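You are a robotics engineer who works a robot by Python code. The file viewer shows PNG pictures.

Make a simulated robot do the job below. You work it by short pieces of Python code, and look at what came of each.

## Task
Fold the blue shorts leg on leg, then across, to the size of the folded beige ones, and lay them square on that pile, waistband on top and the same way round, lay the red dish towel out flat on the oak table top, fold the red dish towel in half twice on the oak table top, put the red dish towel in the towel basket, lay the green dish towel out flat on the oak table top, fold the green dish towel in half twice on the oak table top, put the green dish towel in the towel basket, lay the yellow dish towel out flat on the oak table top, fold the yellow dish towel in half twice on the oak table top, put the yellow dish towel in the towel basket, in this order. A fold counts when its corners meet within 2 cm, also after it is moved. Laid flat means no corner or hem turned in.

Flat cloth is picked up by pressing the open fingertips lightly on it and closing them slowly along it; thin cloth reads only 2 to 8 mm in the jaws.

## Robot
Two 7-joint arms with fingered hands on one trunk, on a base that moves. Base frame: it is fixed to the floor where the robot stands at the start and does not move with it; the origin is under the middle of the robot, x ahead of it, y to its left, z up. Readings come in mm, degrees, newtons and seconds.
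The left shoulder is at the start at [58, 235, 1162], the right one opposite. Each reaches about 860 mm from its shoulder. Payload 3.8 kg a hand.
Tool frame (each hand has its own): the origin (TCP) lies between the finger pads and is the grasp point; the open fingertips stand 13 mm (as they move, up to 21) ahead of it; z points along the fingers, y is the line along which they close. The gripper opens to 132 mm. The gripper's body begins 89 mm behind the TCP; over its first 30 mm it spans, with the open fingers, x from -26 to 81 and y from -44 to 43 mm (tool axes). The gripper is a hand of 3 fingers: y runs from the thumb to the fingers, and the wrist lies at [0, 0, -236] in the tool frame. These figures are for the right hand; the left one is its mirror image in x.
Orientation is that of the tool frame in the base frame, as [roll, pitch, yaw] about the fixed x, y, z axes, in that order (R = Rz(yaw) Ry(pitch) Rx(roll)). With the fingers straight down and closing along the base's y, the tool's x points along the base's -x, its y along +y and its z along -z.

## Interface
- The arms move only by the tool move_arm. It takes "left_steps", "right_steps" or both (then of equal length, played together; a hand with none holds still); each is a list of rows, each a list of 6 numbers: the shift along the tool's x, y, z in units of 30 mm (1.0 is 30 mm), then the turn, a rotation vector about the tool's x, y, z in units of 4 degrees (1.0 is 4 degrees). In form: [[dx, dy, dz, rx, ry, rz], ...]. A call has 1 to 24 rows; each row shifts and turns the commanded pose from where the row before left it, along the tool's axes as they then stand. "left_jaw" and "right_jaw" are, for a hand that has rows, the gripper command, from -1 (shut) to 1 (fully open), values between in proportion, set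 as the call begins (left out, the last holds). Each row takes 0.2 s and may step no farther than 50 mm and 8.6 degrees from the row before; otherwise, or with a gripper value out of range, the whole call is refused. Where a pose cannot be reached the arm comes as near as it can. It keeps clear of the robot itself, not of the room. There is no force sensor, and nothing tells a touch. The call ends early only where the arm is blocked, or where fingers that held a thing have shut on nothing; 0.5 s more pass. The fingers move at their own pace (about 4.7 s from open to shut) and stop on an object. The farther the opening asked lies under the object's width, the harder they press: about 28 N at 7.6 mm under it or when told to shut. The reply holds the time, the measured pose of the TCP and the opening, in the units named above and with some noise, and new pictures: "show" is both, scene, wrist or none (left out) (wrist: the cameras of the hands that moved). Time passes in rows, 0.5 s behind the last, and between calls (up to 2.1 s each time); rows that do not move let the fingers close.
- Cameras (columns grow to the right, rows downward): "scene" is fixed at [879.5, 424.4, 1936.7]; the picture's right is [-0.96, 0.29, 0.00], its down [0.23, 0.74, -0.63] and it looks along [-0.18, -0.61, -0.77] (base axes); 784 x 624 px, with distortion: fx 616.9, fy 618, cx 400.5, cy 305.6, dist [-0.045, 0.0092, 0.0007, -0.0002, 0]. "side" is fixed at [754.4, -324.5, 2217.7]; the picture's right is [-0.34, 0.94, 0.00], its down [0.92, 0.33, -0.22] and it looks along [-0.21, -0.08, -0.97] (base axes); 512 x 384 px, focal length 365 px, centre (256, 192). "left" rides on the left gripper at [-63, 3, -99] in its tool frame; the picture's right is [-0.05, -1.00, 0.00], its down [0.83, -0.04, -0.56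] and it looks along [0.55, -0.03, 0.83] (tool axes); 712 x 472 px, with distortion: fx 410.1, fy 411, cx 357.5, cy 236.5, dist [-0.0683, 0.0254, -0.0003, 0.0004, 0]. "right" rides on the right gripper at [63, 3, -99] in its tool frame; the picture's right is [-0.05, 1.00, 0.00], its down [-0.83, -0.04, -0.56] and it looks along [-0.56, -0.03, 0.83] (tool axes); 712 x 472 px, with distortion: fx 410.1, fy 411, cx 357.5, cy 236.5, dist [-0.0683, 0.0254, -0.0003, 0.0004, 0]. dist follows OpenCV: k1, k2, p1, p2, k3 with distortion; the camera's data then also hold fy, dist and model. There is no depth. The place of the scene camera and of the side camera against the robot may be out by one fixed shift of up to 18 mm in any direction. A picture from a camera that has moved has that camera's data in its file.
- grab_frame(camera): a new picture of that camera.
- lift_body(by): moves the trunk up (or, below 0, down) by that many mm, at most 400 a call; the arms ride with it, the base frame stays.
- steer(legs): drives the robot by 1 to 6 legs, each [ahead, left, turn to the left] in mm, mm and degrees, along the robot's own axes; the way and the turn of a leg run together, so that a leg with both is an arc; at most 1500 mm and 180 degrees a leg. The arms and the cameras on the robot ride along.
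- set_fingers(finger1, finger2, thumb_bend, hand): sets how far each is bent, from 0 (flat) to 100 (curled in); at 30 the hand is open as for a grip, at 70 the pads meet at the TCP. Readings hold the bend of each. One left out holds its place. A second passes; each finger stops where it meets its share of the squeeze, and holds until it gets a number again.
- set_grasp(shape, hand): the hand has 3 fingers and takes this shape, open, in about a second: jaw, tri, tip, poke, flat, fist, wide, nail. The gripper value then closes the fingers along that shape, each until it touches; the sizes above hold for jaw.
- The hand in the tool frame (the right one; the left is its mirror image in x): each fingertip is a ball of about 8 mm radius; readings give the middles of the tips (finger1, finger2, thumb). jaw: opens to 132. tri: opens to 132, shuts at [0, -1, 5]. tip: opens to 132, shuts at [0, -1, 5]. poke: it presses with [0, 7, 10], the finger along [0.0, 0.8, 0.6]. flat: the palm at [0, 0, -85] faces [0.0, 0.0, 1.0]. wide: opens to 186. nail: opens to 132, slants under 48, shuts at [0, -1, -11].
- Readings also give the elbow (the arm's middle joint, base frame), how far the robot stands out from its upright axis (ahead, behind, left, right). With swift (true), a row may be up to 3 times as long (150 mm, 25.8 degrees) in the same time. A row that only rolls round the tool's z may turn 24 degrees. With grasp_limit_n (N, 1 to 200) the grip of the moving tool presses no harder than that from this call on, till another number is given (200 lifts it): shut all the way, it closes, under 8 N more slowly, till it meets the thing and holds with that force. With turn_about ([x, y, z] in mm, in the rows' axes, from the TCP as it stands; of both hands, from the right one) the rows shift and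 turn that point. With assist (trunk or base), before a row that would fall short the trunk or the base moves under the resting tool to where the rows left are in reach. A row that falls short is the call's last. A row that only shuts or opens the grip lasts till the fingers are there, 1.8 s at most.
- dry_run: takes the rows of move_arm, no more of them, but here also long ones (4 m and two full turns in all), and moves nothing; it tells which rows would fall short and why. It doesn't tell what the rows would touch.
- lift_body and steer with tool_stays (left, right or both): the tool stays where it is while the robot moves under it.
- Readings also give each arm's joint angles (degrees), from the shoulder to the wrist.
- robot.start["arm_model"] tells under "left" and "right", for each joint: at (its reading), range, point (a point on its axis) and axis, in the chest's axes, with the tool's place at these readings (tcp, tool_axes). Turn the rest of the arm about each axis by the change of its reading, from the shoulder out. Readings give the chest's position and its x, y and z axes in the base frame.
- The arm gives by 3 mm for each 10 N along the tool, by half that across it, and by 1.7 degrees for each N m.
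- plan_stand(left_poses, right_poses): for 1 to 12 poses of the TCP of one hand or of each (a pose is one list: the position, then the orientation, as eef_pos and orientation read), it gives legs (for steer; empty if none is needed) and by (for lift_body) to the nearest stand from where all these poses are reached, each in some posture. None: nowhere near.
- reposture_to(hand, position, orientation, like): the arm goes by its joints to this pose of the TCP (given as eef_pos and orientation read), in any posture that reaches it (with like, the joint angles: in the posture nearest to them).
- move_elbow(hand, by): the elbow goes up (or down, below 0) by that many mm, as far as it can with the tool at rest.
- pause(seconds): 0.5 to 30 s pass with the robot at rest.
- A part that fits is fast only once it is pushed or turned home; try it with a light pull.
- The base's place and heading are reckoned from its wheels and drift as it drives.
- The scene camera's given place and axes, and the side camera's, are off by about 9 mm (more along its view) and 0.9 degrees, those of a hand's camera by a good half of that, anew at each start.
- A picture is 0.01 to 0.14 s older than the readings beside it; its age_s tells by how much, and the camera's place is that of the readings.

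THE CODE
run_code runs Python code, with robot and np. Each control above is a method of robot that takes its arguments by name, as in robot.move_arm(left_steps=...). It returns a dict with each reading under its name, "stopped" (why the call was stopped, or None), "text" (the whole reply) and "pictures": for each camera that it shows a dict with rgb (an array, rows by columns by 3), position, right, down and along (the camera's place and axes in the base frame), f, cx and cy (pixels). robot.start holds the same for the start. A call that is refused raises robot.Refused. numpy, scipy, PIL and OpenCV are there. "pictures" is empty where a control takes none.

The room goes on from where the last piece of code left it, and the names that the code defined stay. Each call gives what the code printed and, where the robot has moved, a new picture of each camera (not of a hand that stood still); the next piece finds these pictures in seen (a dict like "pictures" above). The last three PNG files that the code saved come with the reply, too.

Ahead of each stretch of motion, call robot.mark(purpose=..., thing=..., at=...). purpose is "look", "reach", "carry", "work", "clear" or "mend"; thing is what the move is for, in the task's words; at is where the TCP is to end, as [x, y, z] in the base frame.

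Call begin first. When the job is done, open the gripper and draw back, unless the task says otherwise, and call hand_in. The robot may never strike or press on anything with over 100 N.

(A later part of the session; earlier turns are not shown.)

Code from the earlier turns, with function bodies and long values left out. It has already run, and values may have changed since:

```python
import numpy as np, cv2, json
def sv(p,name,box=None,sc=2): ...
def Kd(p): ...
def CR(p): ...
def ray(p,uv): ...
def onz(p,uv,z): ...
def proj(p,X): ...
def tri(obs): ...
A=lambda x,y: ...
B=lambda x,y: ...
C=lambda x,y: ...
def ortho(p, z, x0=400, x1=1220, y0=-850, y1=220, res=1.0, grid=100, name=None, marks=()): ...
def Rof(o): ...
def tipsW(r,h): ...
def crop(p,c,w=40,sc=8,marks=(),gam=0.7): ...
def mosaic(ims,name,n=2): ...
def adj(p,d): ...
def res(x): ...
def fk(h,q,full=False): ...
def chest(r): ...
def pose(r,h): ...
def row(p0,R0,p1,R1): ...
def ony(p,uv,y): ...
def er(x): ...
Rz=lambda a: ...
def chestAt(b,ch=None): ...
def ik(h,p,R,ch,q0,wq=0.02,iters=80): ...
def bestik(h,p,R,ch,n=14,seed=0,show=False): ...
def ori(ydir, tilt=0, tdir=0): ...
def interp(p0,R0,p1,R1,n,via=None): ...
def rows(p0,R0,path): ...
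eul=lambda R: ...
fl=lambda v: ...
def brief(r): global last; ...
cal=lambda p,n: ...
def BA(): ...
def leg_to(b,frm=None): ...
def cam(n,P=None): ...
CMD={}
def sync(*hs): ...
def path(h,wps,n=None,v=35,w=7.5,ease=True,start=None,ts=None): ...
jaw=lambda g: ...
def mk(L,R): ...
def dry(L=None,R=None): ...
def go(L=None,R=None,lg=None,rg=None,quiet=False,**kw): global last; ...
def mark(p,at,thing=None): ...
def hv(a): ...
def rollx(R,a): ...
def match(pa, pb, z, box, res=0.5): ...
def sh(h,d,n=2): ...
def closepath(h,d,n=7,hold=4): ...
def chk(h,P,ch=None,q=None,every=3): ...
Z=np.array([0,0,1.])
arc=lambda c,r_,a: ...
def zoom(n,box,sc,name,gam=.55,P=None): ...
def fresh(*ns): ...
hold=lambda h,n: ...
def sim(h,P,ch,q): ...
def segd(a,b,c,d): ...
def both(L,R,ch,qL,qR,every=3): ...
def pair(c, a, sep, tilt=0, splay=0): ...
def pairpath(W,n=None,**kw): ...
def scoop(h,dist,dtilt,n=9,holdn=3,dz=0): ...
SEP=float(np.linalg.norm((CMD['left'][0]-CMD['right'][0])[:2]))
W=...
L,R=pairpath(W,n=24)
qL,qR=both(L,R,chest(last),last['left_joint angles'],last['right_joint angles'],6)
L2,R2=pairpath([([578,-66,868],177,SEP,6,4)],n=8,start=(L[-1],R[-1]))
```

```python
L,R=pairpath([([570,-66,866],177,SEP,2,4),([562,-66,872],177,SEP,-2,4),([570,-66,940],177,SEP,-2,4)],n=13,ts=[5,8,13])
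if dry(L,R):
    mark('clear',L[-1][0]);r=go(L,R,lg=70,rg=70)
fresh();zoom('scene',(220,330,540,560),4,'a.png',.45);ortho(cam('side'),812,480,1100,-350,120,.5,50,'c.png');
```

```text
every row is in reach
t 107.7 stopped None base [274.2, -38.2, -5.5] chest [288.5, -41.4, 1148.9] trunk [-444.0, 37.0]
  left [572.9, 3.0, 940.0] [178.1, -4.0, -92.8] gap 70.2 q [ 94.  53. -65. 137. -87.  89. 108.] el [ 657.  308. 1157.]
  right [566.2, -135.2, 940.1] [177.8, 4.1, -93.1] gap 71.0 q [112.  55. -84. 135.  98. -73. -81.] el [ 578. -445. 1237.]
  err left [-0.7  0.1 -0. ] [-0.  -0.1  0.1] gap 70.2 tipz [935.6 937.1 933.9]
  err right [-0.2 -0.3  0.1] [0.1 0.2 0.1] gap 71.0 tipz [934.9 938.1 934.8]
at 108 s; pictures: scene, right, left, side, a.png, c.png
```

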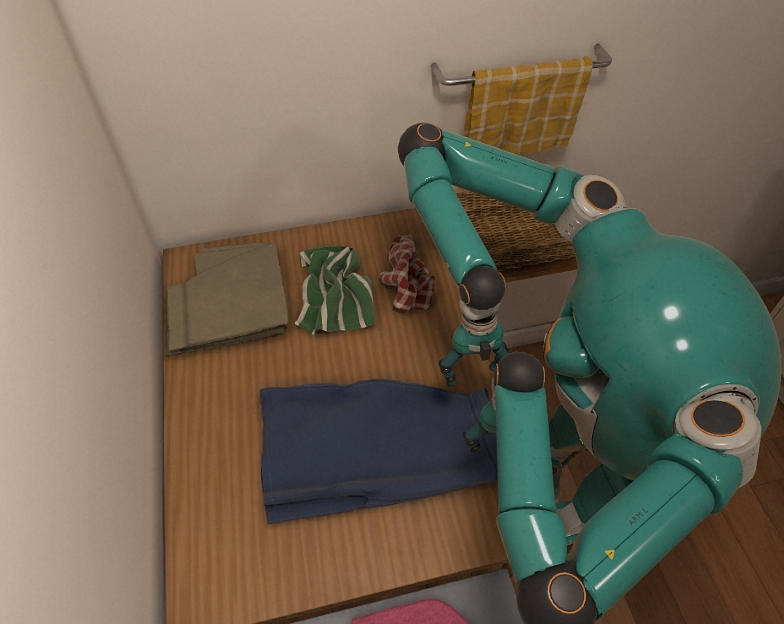

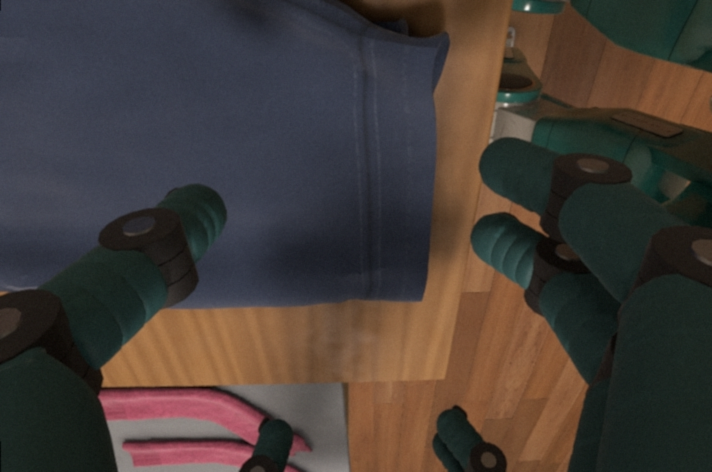

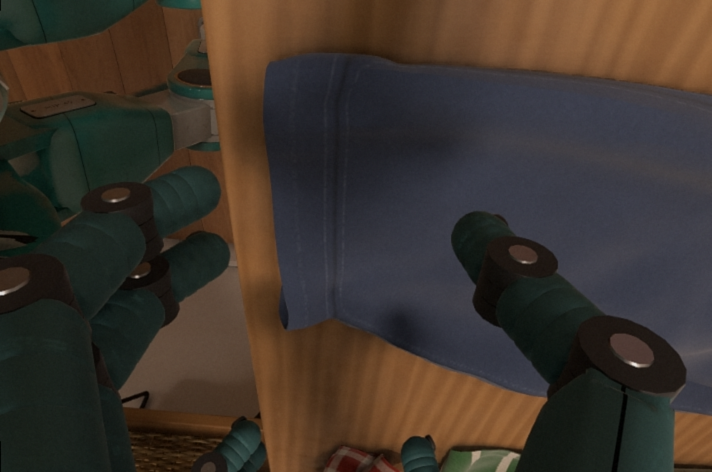

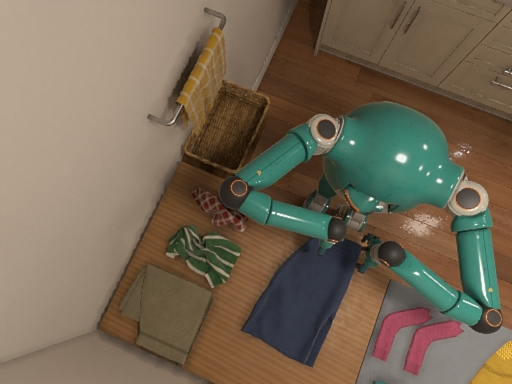

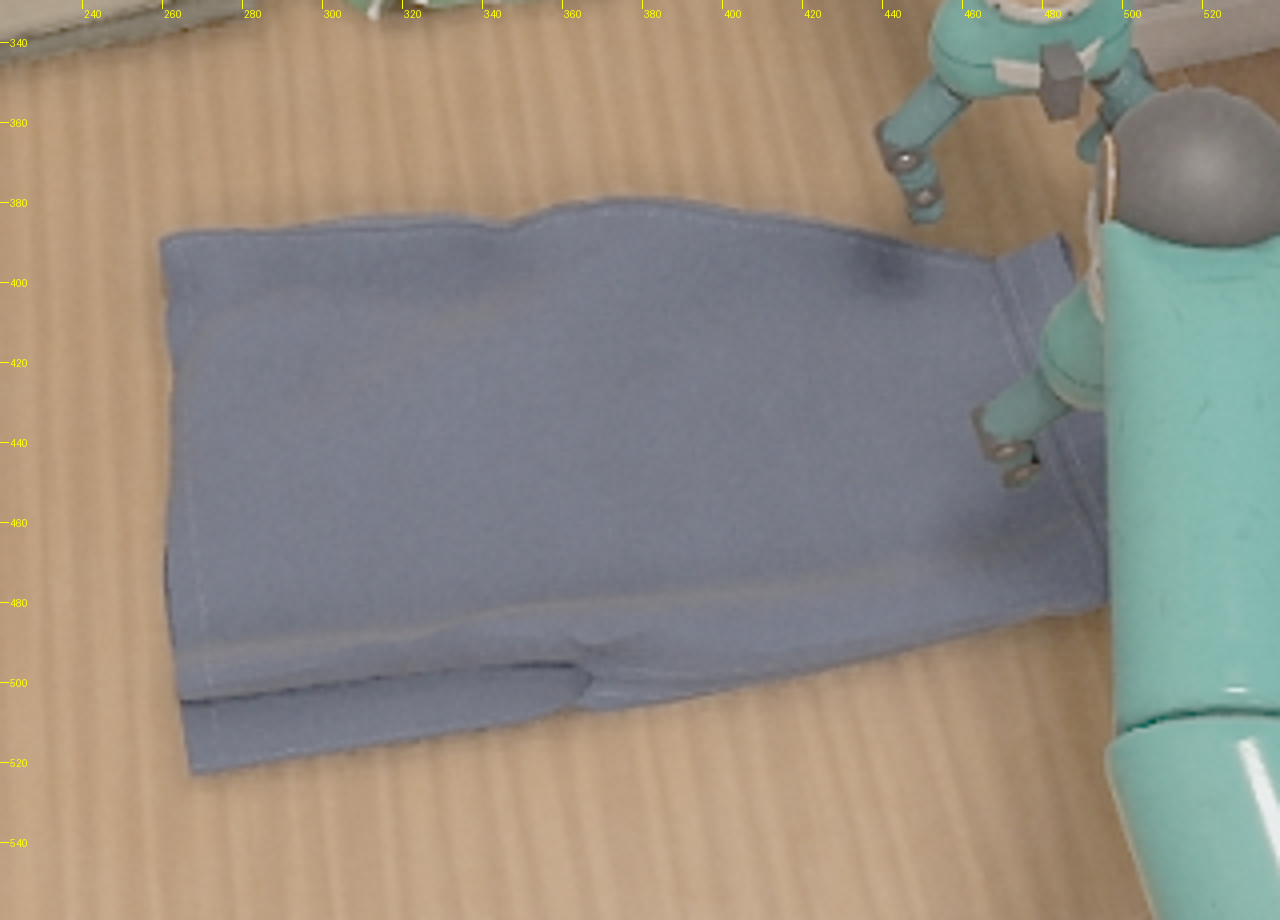

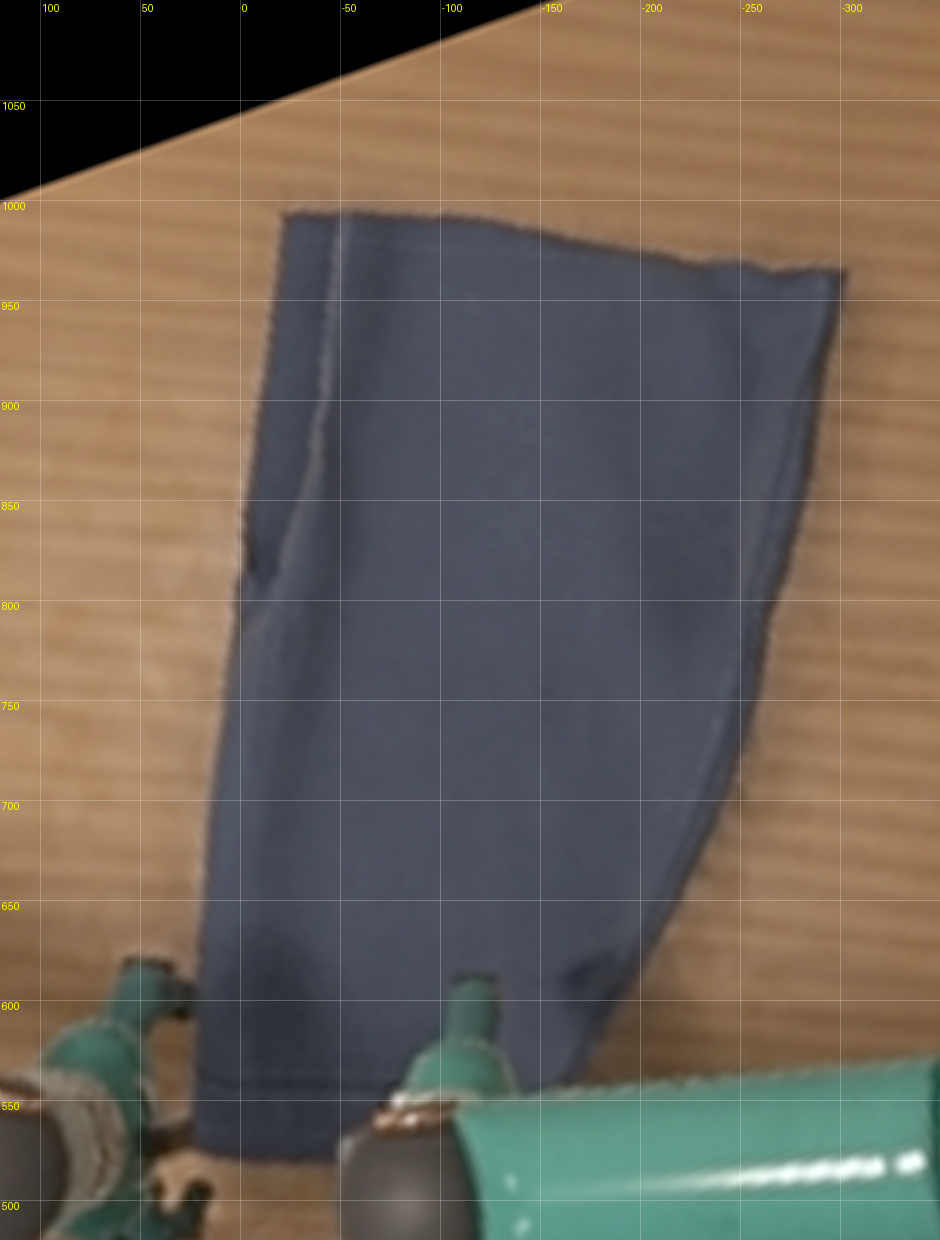

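```python
zoom('right',(260,0,500,130),5.5,'a.png',.35);zoom('left',(240,240,600,440),3.6,'b.png',.4)
sc,sd=cam('scene'),cam('side')
print('waist F',tri([(cam('left'),(287,329)),(cam('right'),(440,40))]),onz(cam('right'),(408,22),808))
print(tri([(sc,(484.5,388)),(cam('left'),(287,329))]))
def ridge(P,z):
    return onz(sc,P,z)
for z in(815,825,835):print(z,onz(sc,[(262,390),(300,387),(335,384.5),(348,386.5),(378,381.5),(410,385.5),(440,390),(468,394.5)],z).round()[:,:2].tolist())
```

```text
waist F (array([ 523.5, -156.4,  841.7]), [1.06166324629821, 1.0616632462980222]) [ 532.  -158.6  808. ]
(array([ 522.5, -157.5,  841.4]), [1.9226738569896045, 1.9226738569894901])
815 [[959.0, -297.0], [882.0, -282.0], [810.0, -268.0], [785.0, -256.0], [721.0, -250.0], [660.0, -222.0], [603.0, -194.0], [550.0, -167.0]]
825 [[958.0, -290.0], [882.0, -276.0], [811.0, -262.0], [786.0, -249.0], [723.0, -244.0], [662.0, -216.0], [605.0, -188.0], [553.0, -162.0]]
835 [[958.0, -284.0], [882.0, -269.0], [811.0, -255.0], [787.0, -243.0], [724.0, -238.0], [664.0, -210.0], [608.0, -183.0], [556.0, -156.0]]
at 108 s; pictures: a.png, b.png
```

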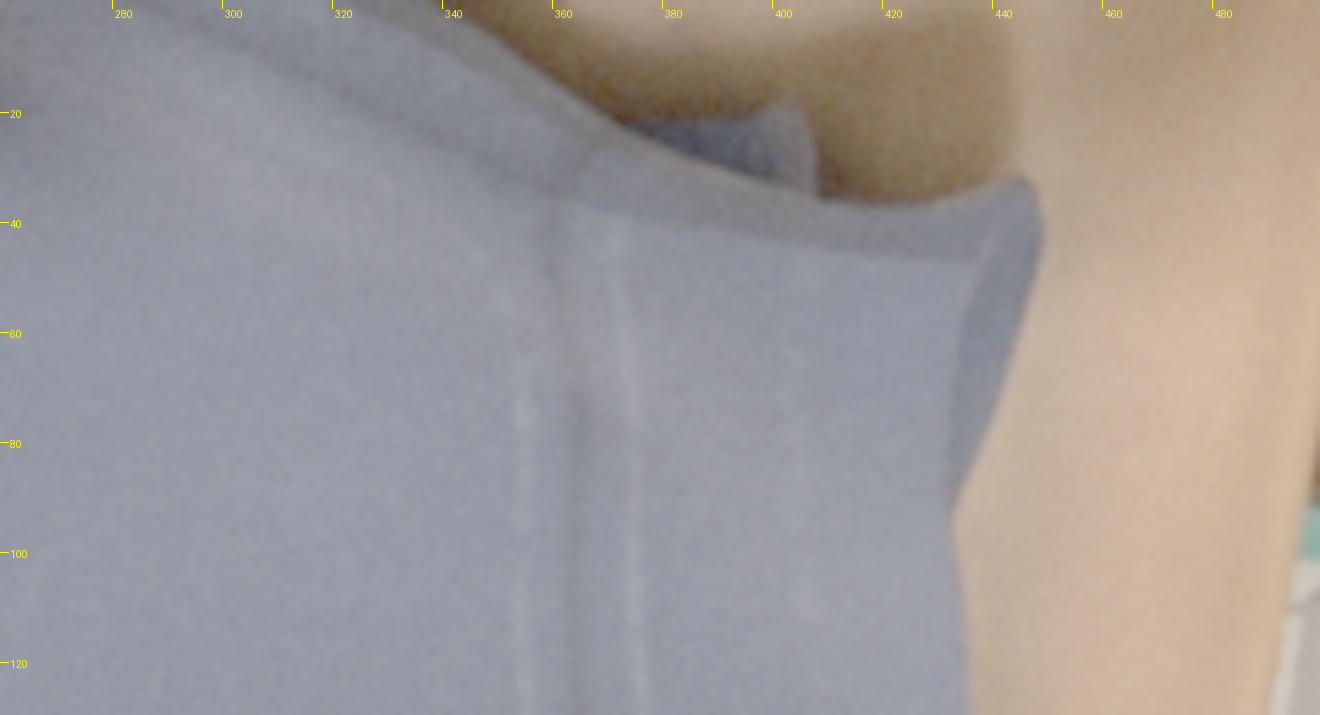

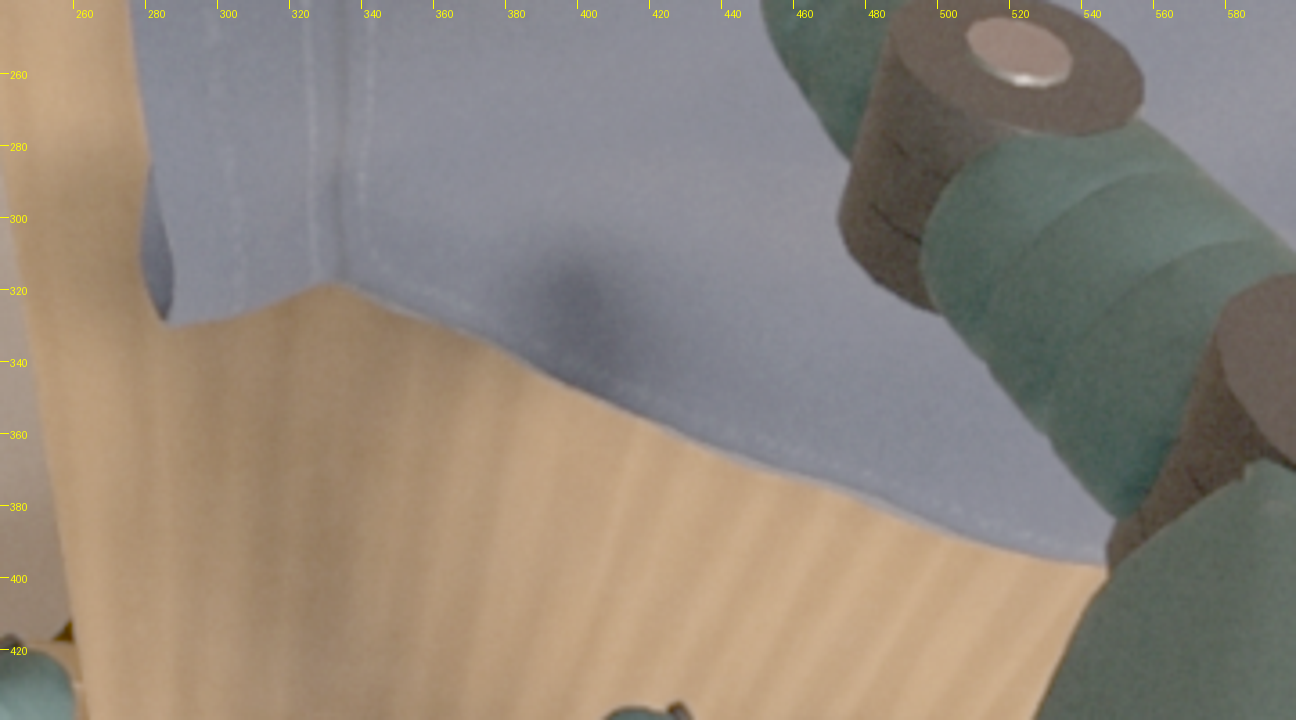

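```python
mark('reach',[650,-207,870])
r=robot.steer(legs=[leg_to((338,-142,6))]);brief(r);sync()
L=path('left',[([635,-100,925],ori(130)),([652,-208,872],ori(66))],n=18,ts=[.55,1])
R=path('right',[([800,-245,925],ori(130)),([905,-278,872],ori(80))],n=18)
both(L,R,chest(last),last['left_joint angles'],last['right_joint angles'],4)
if dry(L,R): r=go(L,R,lg=36,rg=36)
```

```text
t 109.3 stopped None base [336.4, -139.6, 5.6] chest [350.7, -140.1, 1149.0] trunk [-444.0, 37.0]
  left [620.9, -40.9, 940.1] [178.2, -4.1, -81.5] gap 70.2 q [ 94.  52. -65. 137. -87.  89. 108.] el [ 645.  274. 1157.]
  right [641.3, -177.6, 940.4] [178.0, 3.9, -81.7] gap 71.0 q [112.  55. -84. 135.  98. -73. -81.] el [ 715. -479. 1237.]
0 L 0 [621. -42. 940.] [ 94.  52. -65. 137. -87.  89. 105.] R 0 [ 651. -182.  940.] [111.  56. -84. 134.  98. -73. -80.] elR [ 712. -484. 1238.] d 174
4 L 0 [627. -61. 936.] [ 96.  47. -67. 133. -88.  91.  82.] R 0 [ 724. -215.  936.] [110.  62. -87. 124.  99. -75. -70.] elR [ 698. -514. 1236.] d 196
8 L 0 [633. -93. 927.] [ 98.  39. -69. 128. -90.  92.  59.] R 0 [ 790. -241.  927.] [109.  63. -90. 113.  99. -76. -57.] elR [ 697. -519. 1231.] d 217
12 L 0 [ 641. -136.  910.] [ 99.  31. -72. 121. -93.  92.  29.] R 0 [ 848. -261.  909.] [107.  61. -92. 100.  99. -75. -43.] elR [ 703. -513. 1219.] d 242
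16 L 0 [ 651. -199.  877.] [100.  20. -77. 109. -97.  88.  -6.] R 0 [ 899. -277.  877.] [104.  56. -94.  87. 100. -72. -27.] elR [ 714. -496. 1198.] d 242
17 L 0 [ 652. -208.  872.] [100.  18. -77. 107. -97.  88. -10.] R 0 [ 905. -278.  872.] [104.  56. -94.  85. 100. -72. -25.] elR [ 716. -493. 1195.] d 239
every row is in reach
t 113.4 stopped None base [336.6, -140.0, 5.6] chest [351.1, -141.5, 1150.2] trunk [-444.0, 37.0]
  left [652.8, -209.2, 871.4] [180.0, -0.4, 156.0] gap 35.9 q [100.  18. -77. 106. -97.  88. -11.] el [ 693.   86. 1120.]
  right [906.0, -279.3, 871.6] [-180.0, 0.1, 170.1] gap 35.1 q [103.  56. -93.  85.  99. -72. -26.] el [ 717. -495. 1193.]
  err left [ 0.8 -1.2 -0.6] [ 0.2  0.4 -0. ] gap 35.9 tipz [866.3 866.9 867.5]
  err right [ 1.  -1.3 -0.4] [-0.  -0.1  0.1] gap 35.1 tipz [866.8 866.5 867.3]
at 113 s; pictures: scene, right, left, side
```

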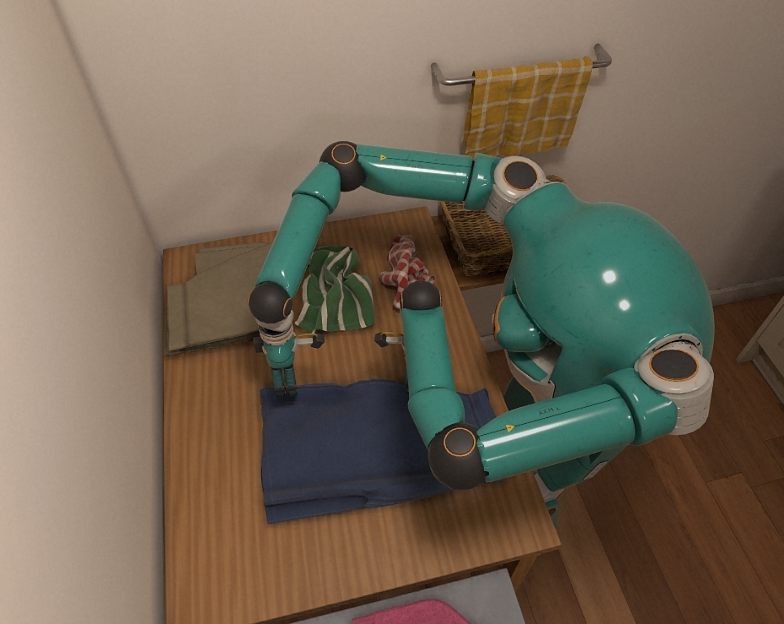

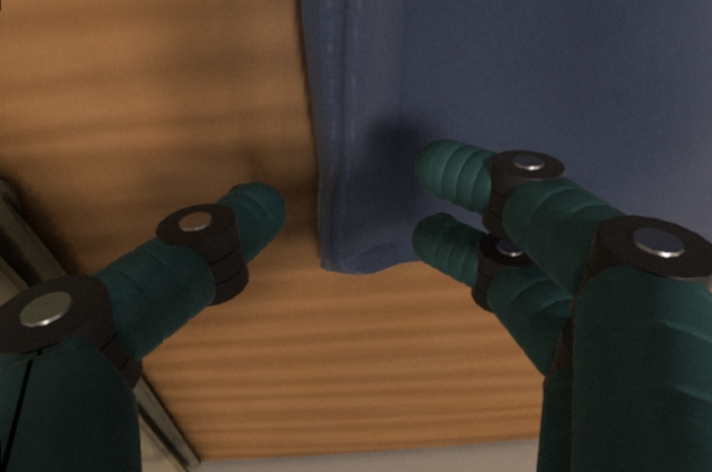

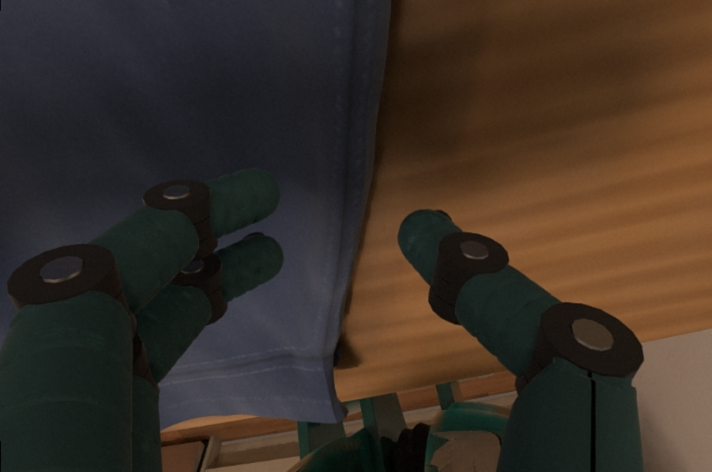

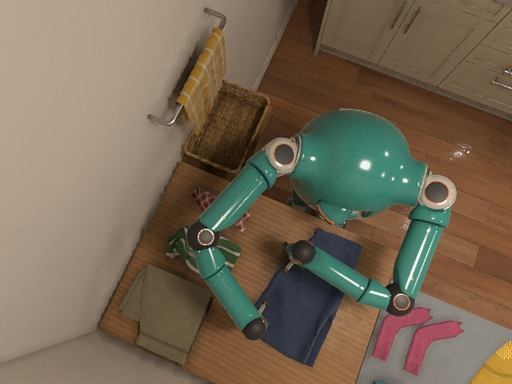

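```python
P5=dict(seen)
ortho(cam('right'),820,830,1000,-350,-200,.2,25,'a.png',marks=tipsW(last,'right'));ortho(cam('left'),820,540,730,-290,-130,.2,25,'b.png',marks=tipsW(last,'left'));
print(onz(cam('right'),[(322,266),(352,273)],805),onz(cam('right'),[(322,266),(352,273)],822),onz(cam('left'),(341,424),841))
```

```text
[[ 968.8 -308.8  805. ]
 [ 976.3 -295.   805. ]] [[ 956.3 -304.   822. ]
 [ 963.  -291.6  822. ]] [ 518.  -153.9  841. ]
at 113 s; pictures: a.png, b.png
```

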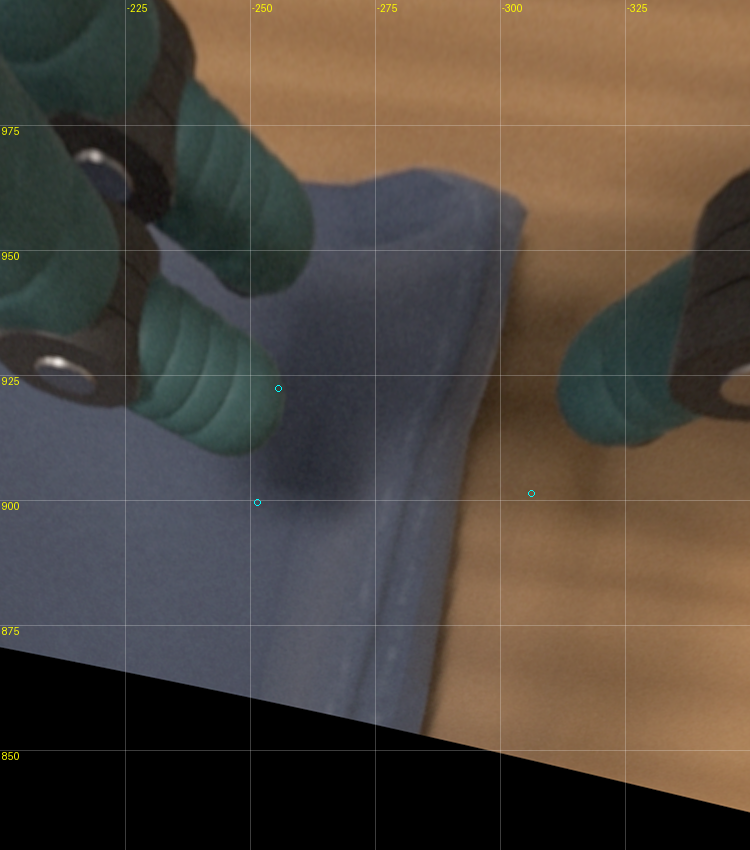

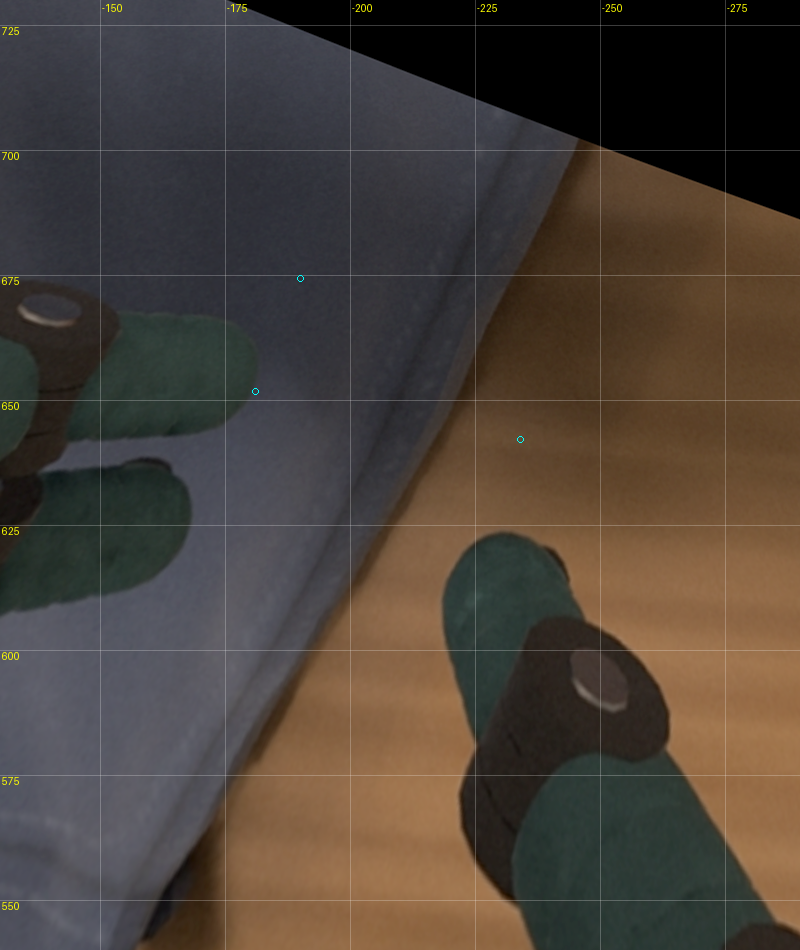

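```python
L=path('left',[([652,-211,823.5],ori(66))],n=4);R=path('right',[([905,-282,819.5],ori(80))],n=4)
mark('reach',L[-1][0]);r=go(L,R,quiet=True)
r=go(hold('left',8),hold('right',8),lg=0,rg=0,quiet=True);print(r['left_fingertips'],r['right_fingertips'])
mark('mend',[652,-203,873]);r=go(sh('left',[0,8,50],4),sh('right',[0,8,60],4),quiet=True)
```

```text
err left [ 1.4 -0.9 -0.5] [0.1 0.3 0.2] gap 35.9 tipz [817.9 818.5 819.1]
  err right [ 0.6 -0.8 -0.6] [-0.  0.  0.] gap 35.1 tipz [814.1 813.8 814.6]
  err left [ 1.3 -0.9 -0.5] [0.1 0.3 0.2] gap 0.0 tipz [815.8 816.9 817.7]
  err right [ 0.5 -0.9 -0.6] [-0.   0.   0.1] gap 0.0 tipz [813.6 812.4 813.7]
[[-12.0, 7.1, 7.1], [12.0, 6.4, 6.2], [-0.3, -8.7, 5.3]] [[11.9, 5.6, 5.3], [-12.0, 5.8, 6.5], [0.0, -5.3, 5.2]]
  err left [ 0.9 -0.9 -1. ] [0.1 0.3 0.2] gap 0.0 tipz [865.3 866.4 867.2]
  err right [ 1.  -1.3 -0.4] [ 0.1 -0.   0.1] gap 0.0 tipz [873.8 872.6 873.9]
at 120 s; pictures: scene, right, left, side
```

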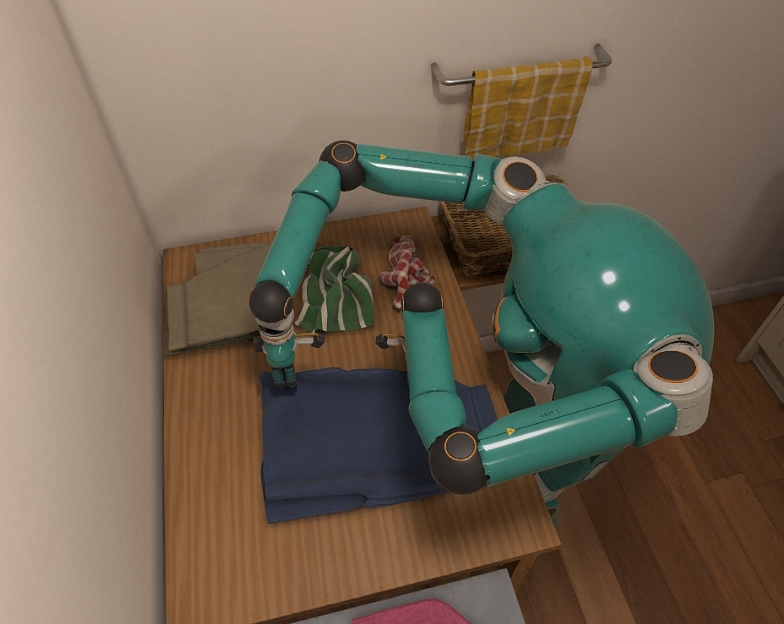

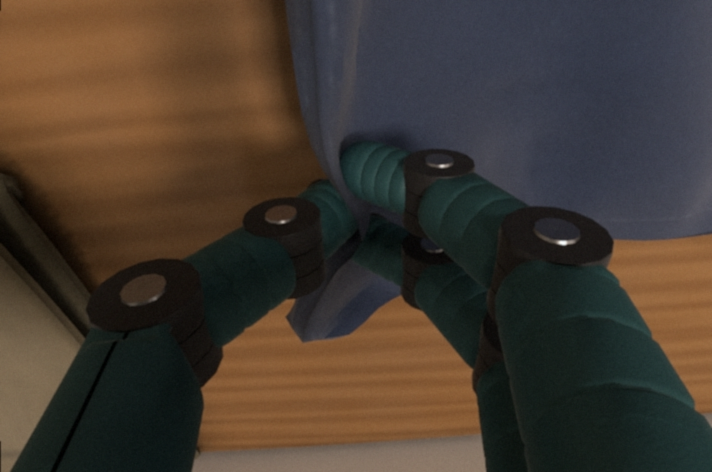

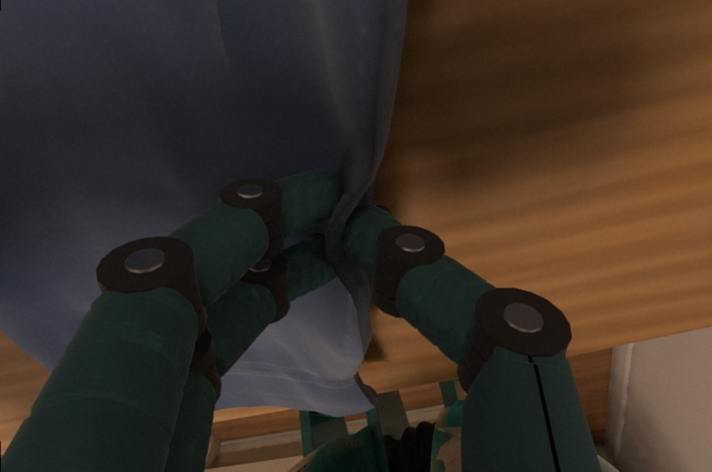

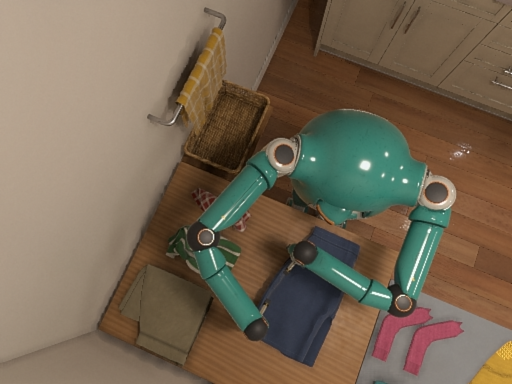

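```python
AXd=hv(-3.9);Nn=hv(-93.9);a0=np.array([521,34,806.])
cL=a0+AXd*((np.array([652,-211,806])-a0)@AXd);cR=a0+AXd*((np.array([905,-282,806])-a0)@AXd);print(cL,cR)
arc2=lambda c,r_,a:c+r_*np.cos(np.radians(a))*Nn+r_*np.sin(np.radians(a))*Z
L=path('left',[(arc2(cL,232,40),ori(70,8,86)),(arc2(cL,231,70),ori(76,12,86)),(arc2(cL,231,100),ori(80,12,86))],n=15)
R=path('right',[(arc2(cR,294,40),ori(80,10,76)),(arc2(cR,296,70),ori(80,18,70)),(arc2(cR,297,100),ori(80,24,66))],n=15)
print([np.linalg.norm(a[0]-b[0]).round() for a,b in zip(L,R)])
both(L,R,chest(last),last['left_joint angles'],last['right_joint angles'],4)
if dry(L,R):
    mark('mend',L[-1][0]);r=go(L,R)
```

```text
[668.  24. 806.] [924.7   6.5 806. ]
[np.float64(263.0), np.float64(263.0), np.float64(264.0), np.float64(264.0), np.float64(265.0), np.float64(265.0), np.float64(265.0), np.float64(265.0), np.float64(265.0), np.float64(265.0), np.float64(265.0), np.float64(265.0), np.float64(265.0), np.float64(265.0), np.float64(266.0)]
0 L 0 [ 652. -198.  885.] [101.  19. -76. 108. -96.  90.  -9.] R 0 [ 905. -270.  896.] [105.  57. -92.  86. 101. -74. -25.] elR [ 716. -496. 1203.] d 242
4 L 0 [ 657. -145.  964.] [109.  26. -71. 112. -84. 100.  -6.] R 0 [ 910. -212. 1003.] [113.  57. -85.  85. 108. -77. -24.] elR [ 711. -487. 1242.] d 241
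8 L 0 [ 662.  -66. 1020.] [112.  40. -67. 119. -75. 105.  -5.] R 0 [ 917. -110. 1080.] [120.  46. -81.  74. 111. -78. -20.] elR [ 722. -418. 1270.] d 232
12 L 0 [ 668.   26. 1032.] [109.  57. -64. 127. -73. 106. -12.] R 0 [ 925.    9. 1097.] [124.  28. -80.  56. 110. -75. -19.] elR [ 722. -316. 1269.] d 218
14 L 0 [ 671.   64. 1033.] [107.  65. -63. 129. -74. 106. -16.] R 0 [ 928.   58. 1098.] [125.  19. -79.  43. 110. -75. -22.] elR [ 710. -264. 1262.] d 206
every row is in reach
t 123.4 stopped None base [336.7, -140.1, 5.6] chest [351.6, -141.5, 1149.3] trunk [-444.0, 37.0]
  left [672.7, 62.5, 1033.6] [167.9, -1.7, 169.9] gap 0.0 q [112.  66. -70. 128. -72. 102. -18.] el [ 604.  304. 1256.]
  right [929.3, 56.7, 1097.4] [156.5, 5.9, 169.0] gap 0.0 q [125.  19. -80.  44. 110. -74. -22.] el [ 710. -266. 1262.]
  err left [ 2.  -1.5  0.1] [ 0.2  0.4 -0.2] gap 0.0 tipz [1027.8 1029.2 1026.6]
  err right [ 1.1 -1.2 -1.1] [ 0.1 -0.3  0.2] gap 0.0 tipz [1093.6 1095.  1090.6]
at 123 s; pictures: scene, right, left, side
```

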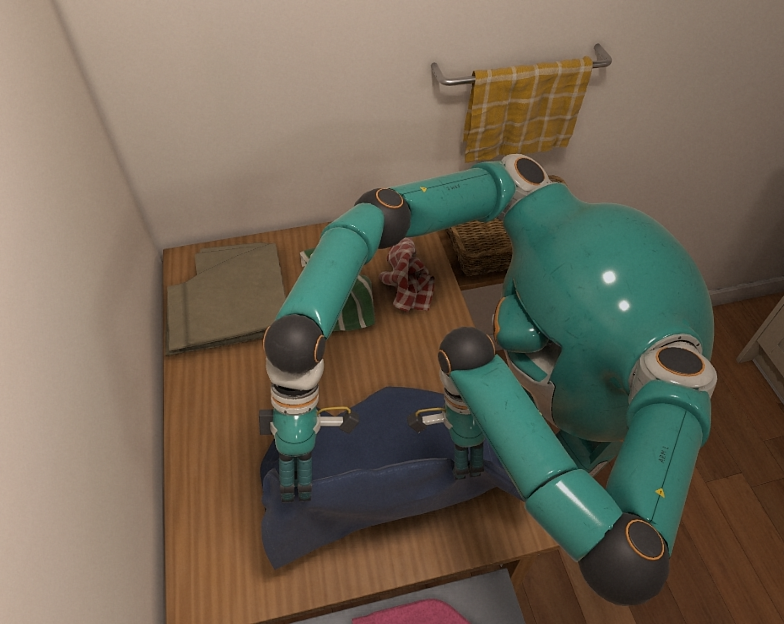

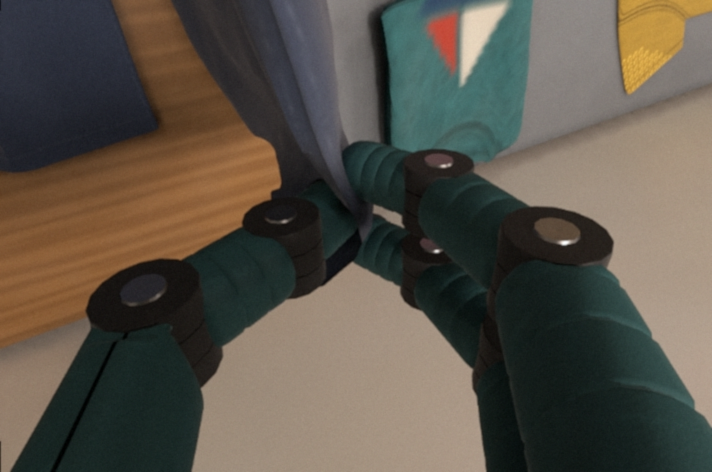

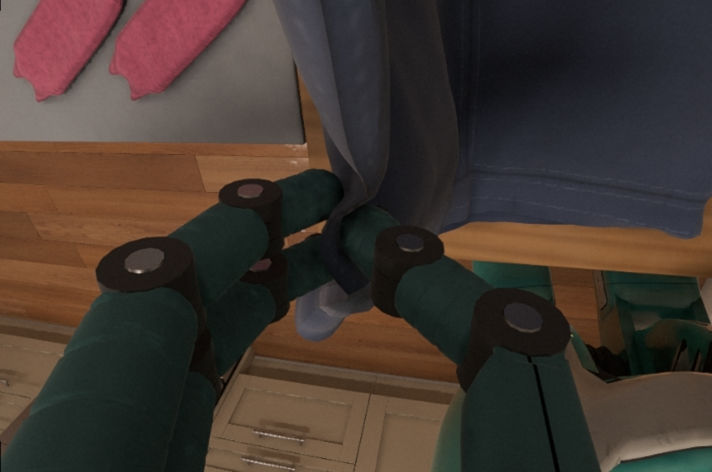

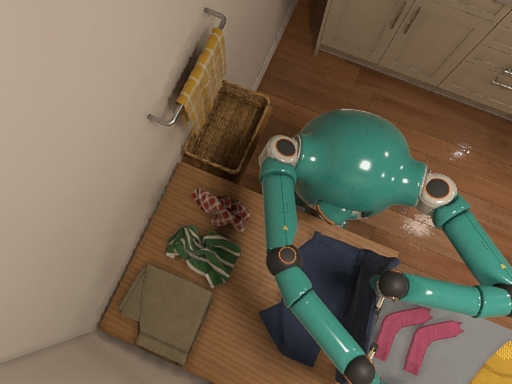

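```python
zoom('scene',(240,360,560,590),4,'a.png',.4);ortho(cam('side'),808,480,1100,-350,120,.5,50,'b.png');zoom('right',(0,0,360,240),3.5,'c.png',.4);
```

```text
at 123 s; pictures: a.png, b.png, c.png
```

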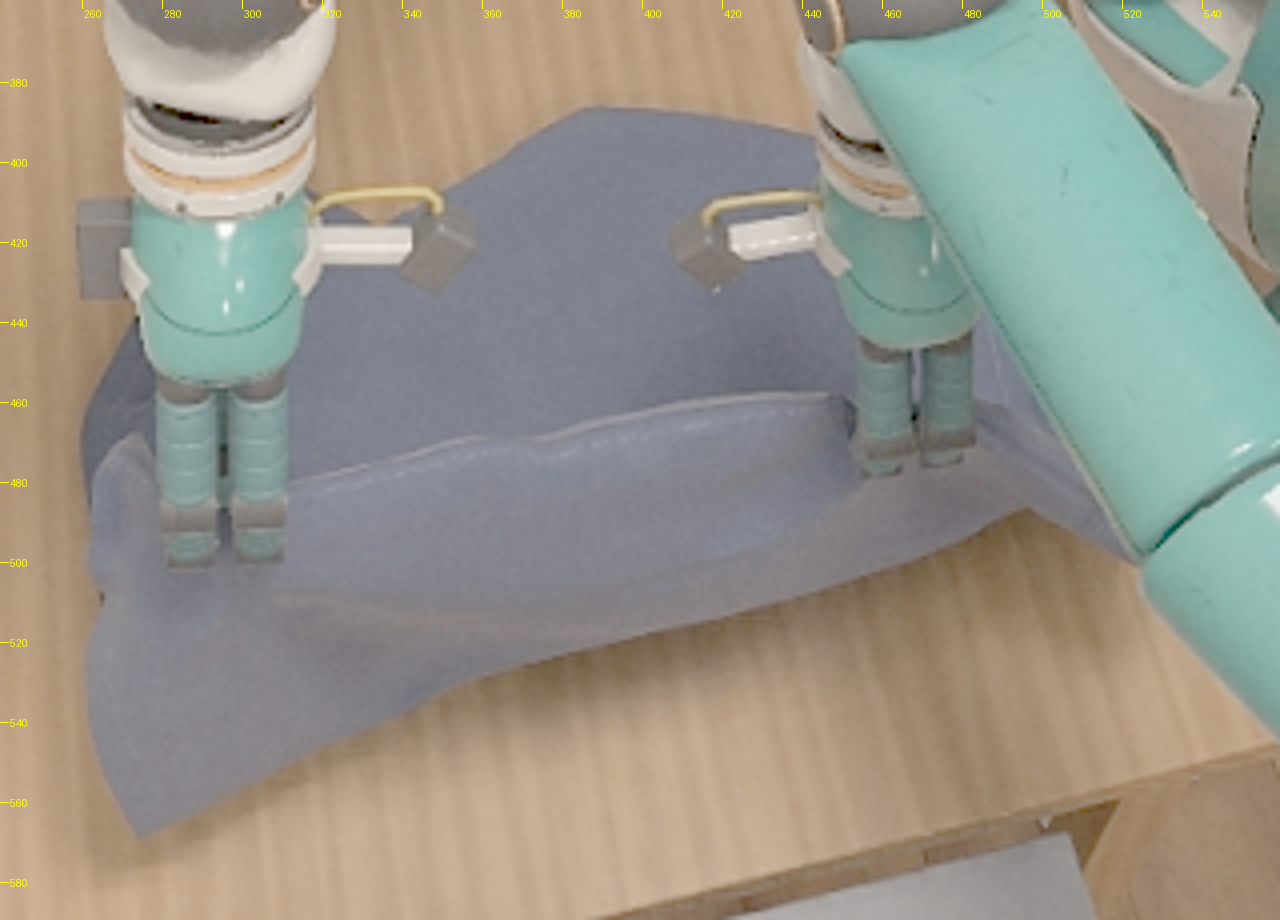

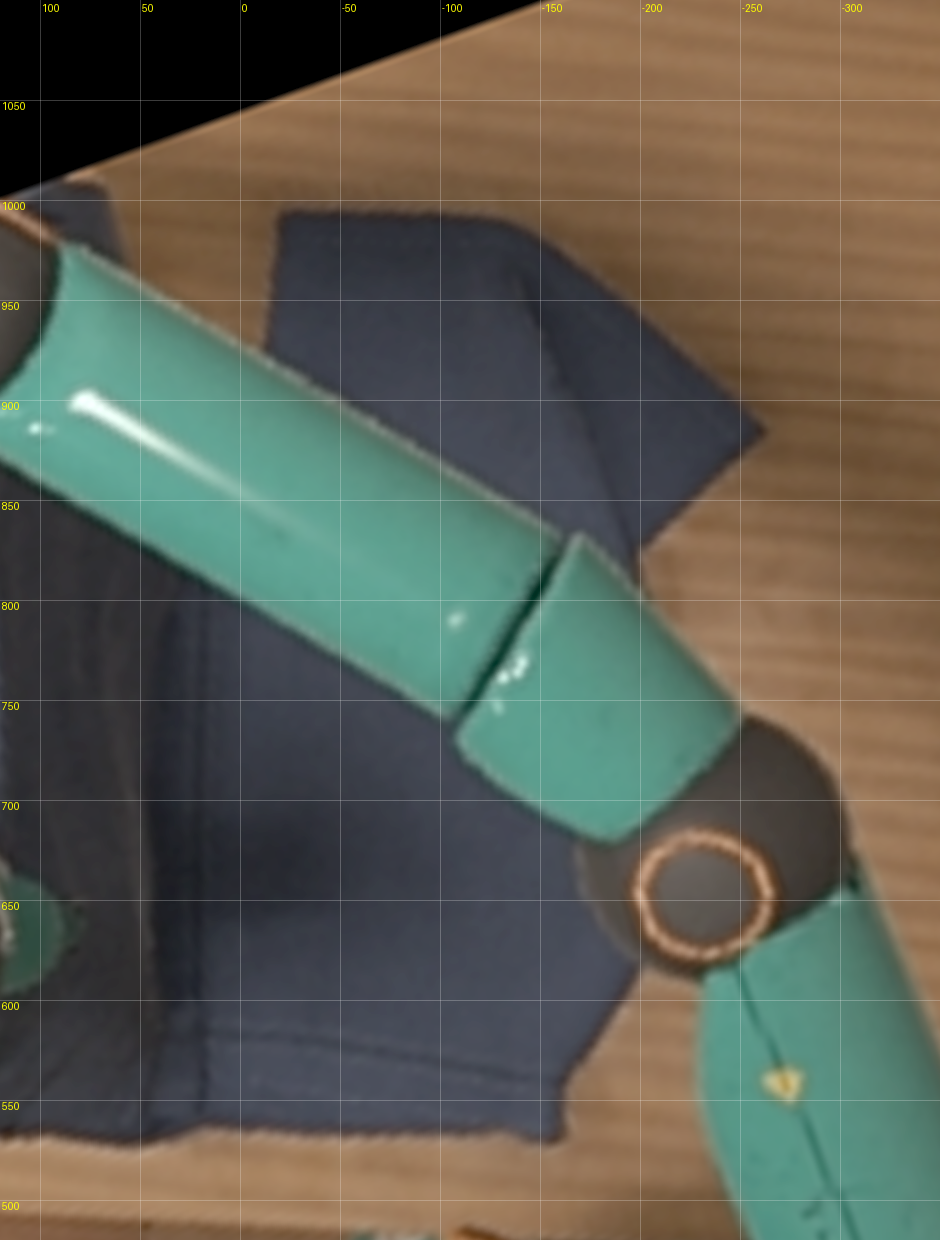

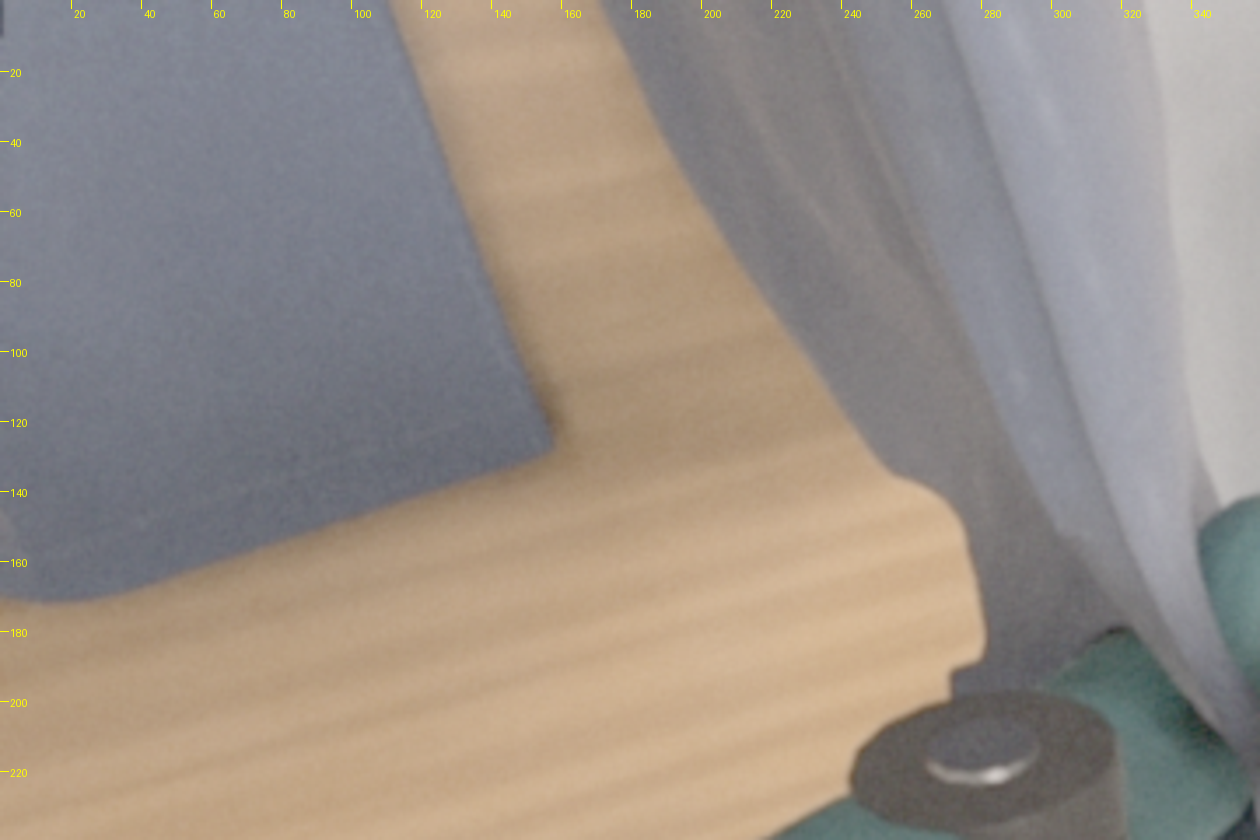

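```python
print('N inner told',onz(cam('right'),(157,128),804),'world',onz(cam('side'),(312.5,366.5),804),'N waist told',onz(cam('left'),(697,238),808))
L=path('left',[(arc2(cL,231,78),ori(76,12,86))],n=7)
R=path('right',[(arc2(cR,290,72),ori(80,16,70))],n=7)
mark('mend',R[-1][0]);r=go(L,R,quiet=True)
R=hold('right',4)+path('right',[(CMD['right'][0]+[8,-40,25],ori(84,12,70)),([892,-250,1010],ori(90,0,0)),([888,-256,880],ori(94))],n=15)
mark('reach',[888,-250,815]);r=go(None,R,rg=48)
fresh('scene','side','right');ortho(cam('right'),804,780,1040,-350,-100,.3,25,'c.png',marks=tipsW(last,'right'));
```

```text
N inner told [996.8 -22.2 804. ] world [993.  -18.3 804. ] N waist told [ 525.3 -165.4  808. ]
  err left [ 1.4 -1.3 -0.5] [0.  0.1 0.1] gap 0.0 tipz [1025.5 1027.2 1024.5]
  err right [ 0.7 -0.7 -1.1] [ 0.2  0.2 -0.1] gap 0.0 tipz [1076.6 1076.6 1074.3]
t 130.4 stopped None base [336.6, -140.0, 5.6] chest [351.6, -141.6, 1148.8] trunk [-444.0, 37.0]
  left [666.0, -25.4, 1031.6] [168.2, -2.2, 166.3] gap 0.0 q [116.  49. -71. 123. -72. 101. -10.] el [ 656.  225. 1257.]
  right [888.5, -257.6, 879.2] [179.8, -0.1, -176.0] gap 49.5 q [103.  55. -91.  89.  98. -74. -34.] el [ 718. -492. 1193.]
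  err right [ 0.5 -1.6 -0.8] [ 0.2  0.1 -0. ] gap 49.5 tipz [874.1 874.  875.1]
at 130 s; pictures: scene, right, left, side, c.png
```

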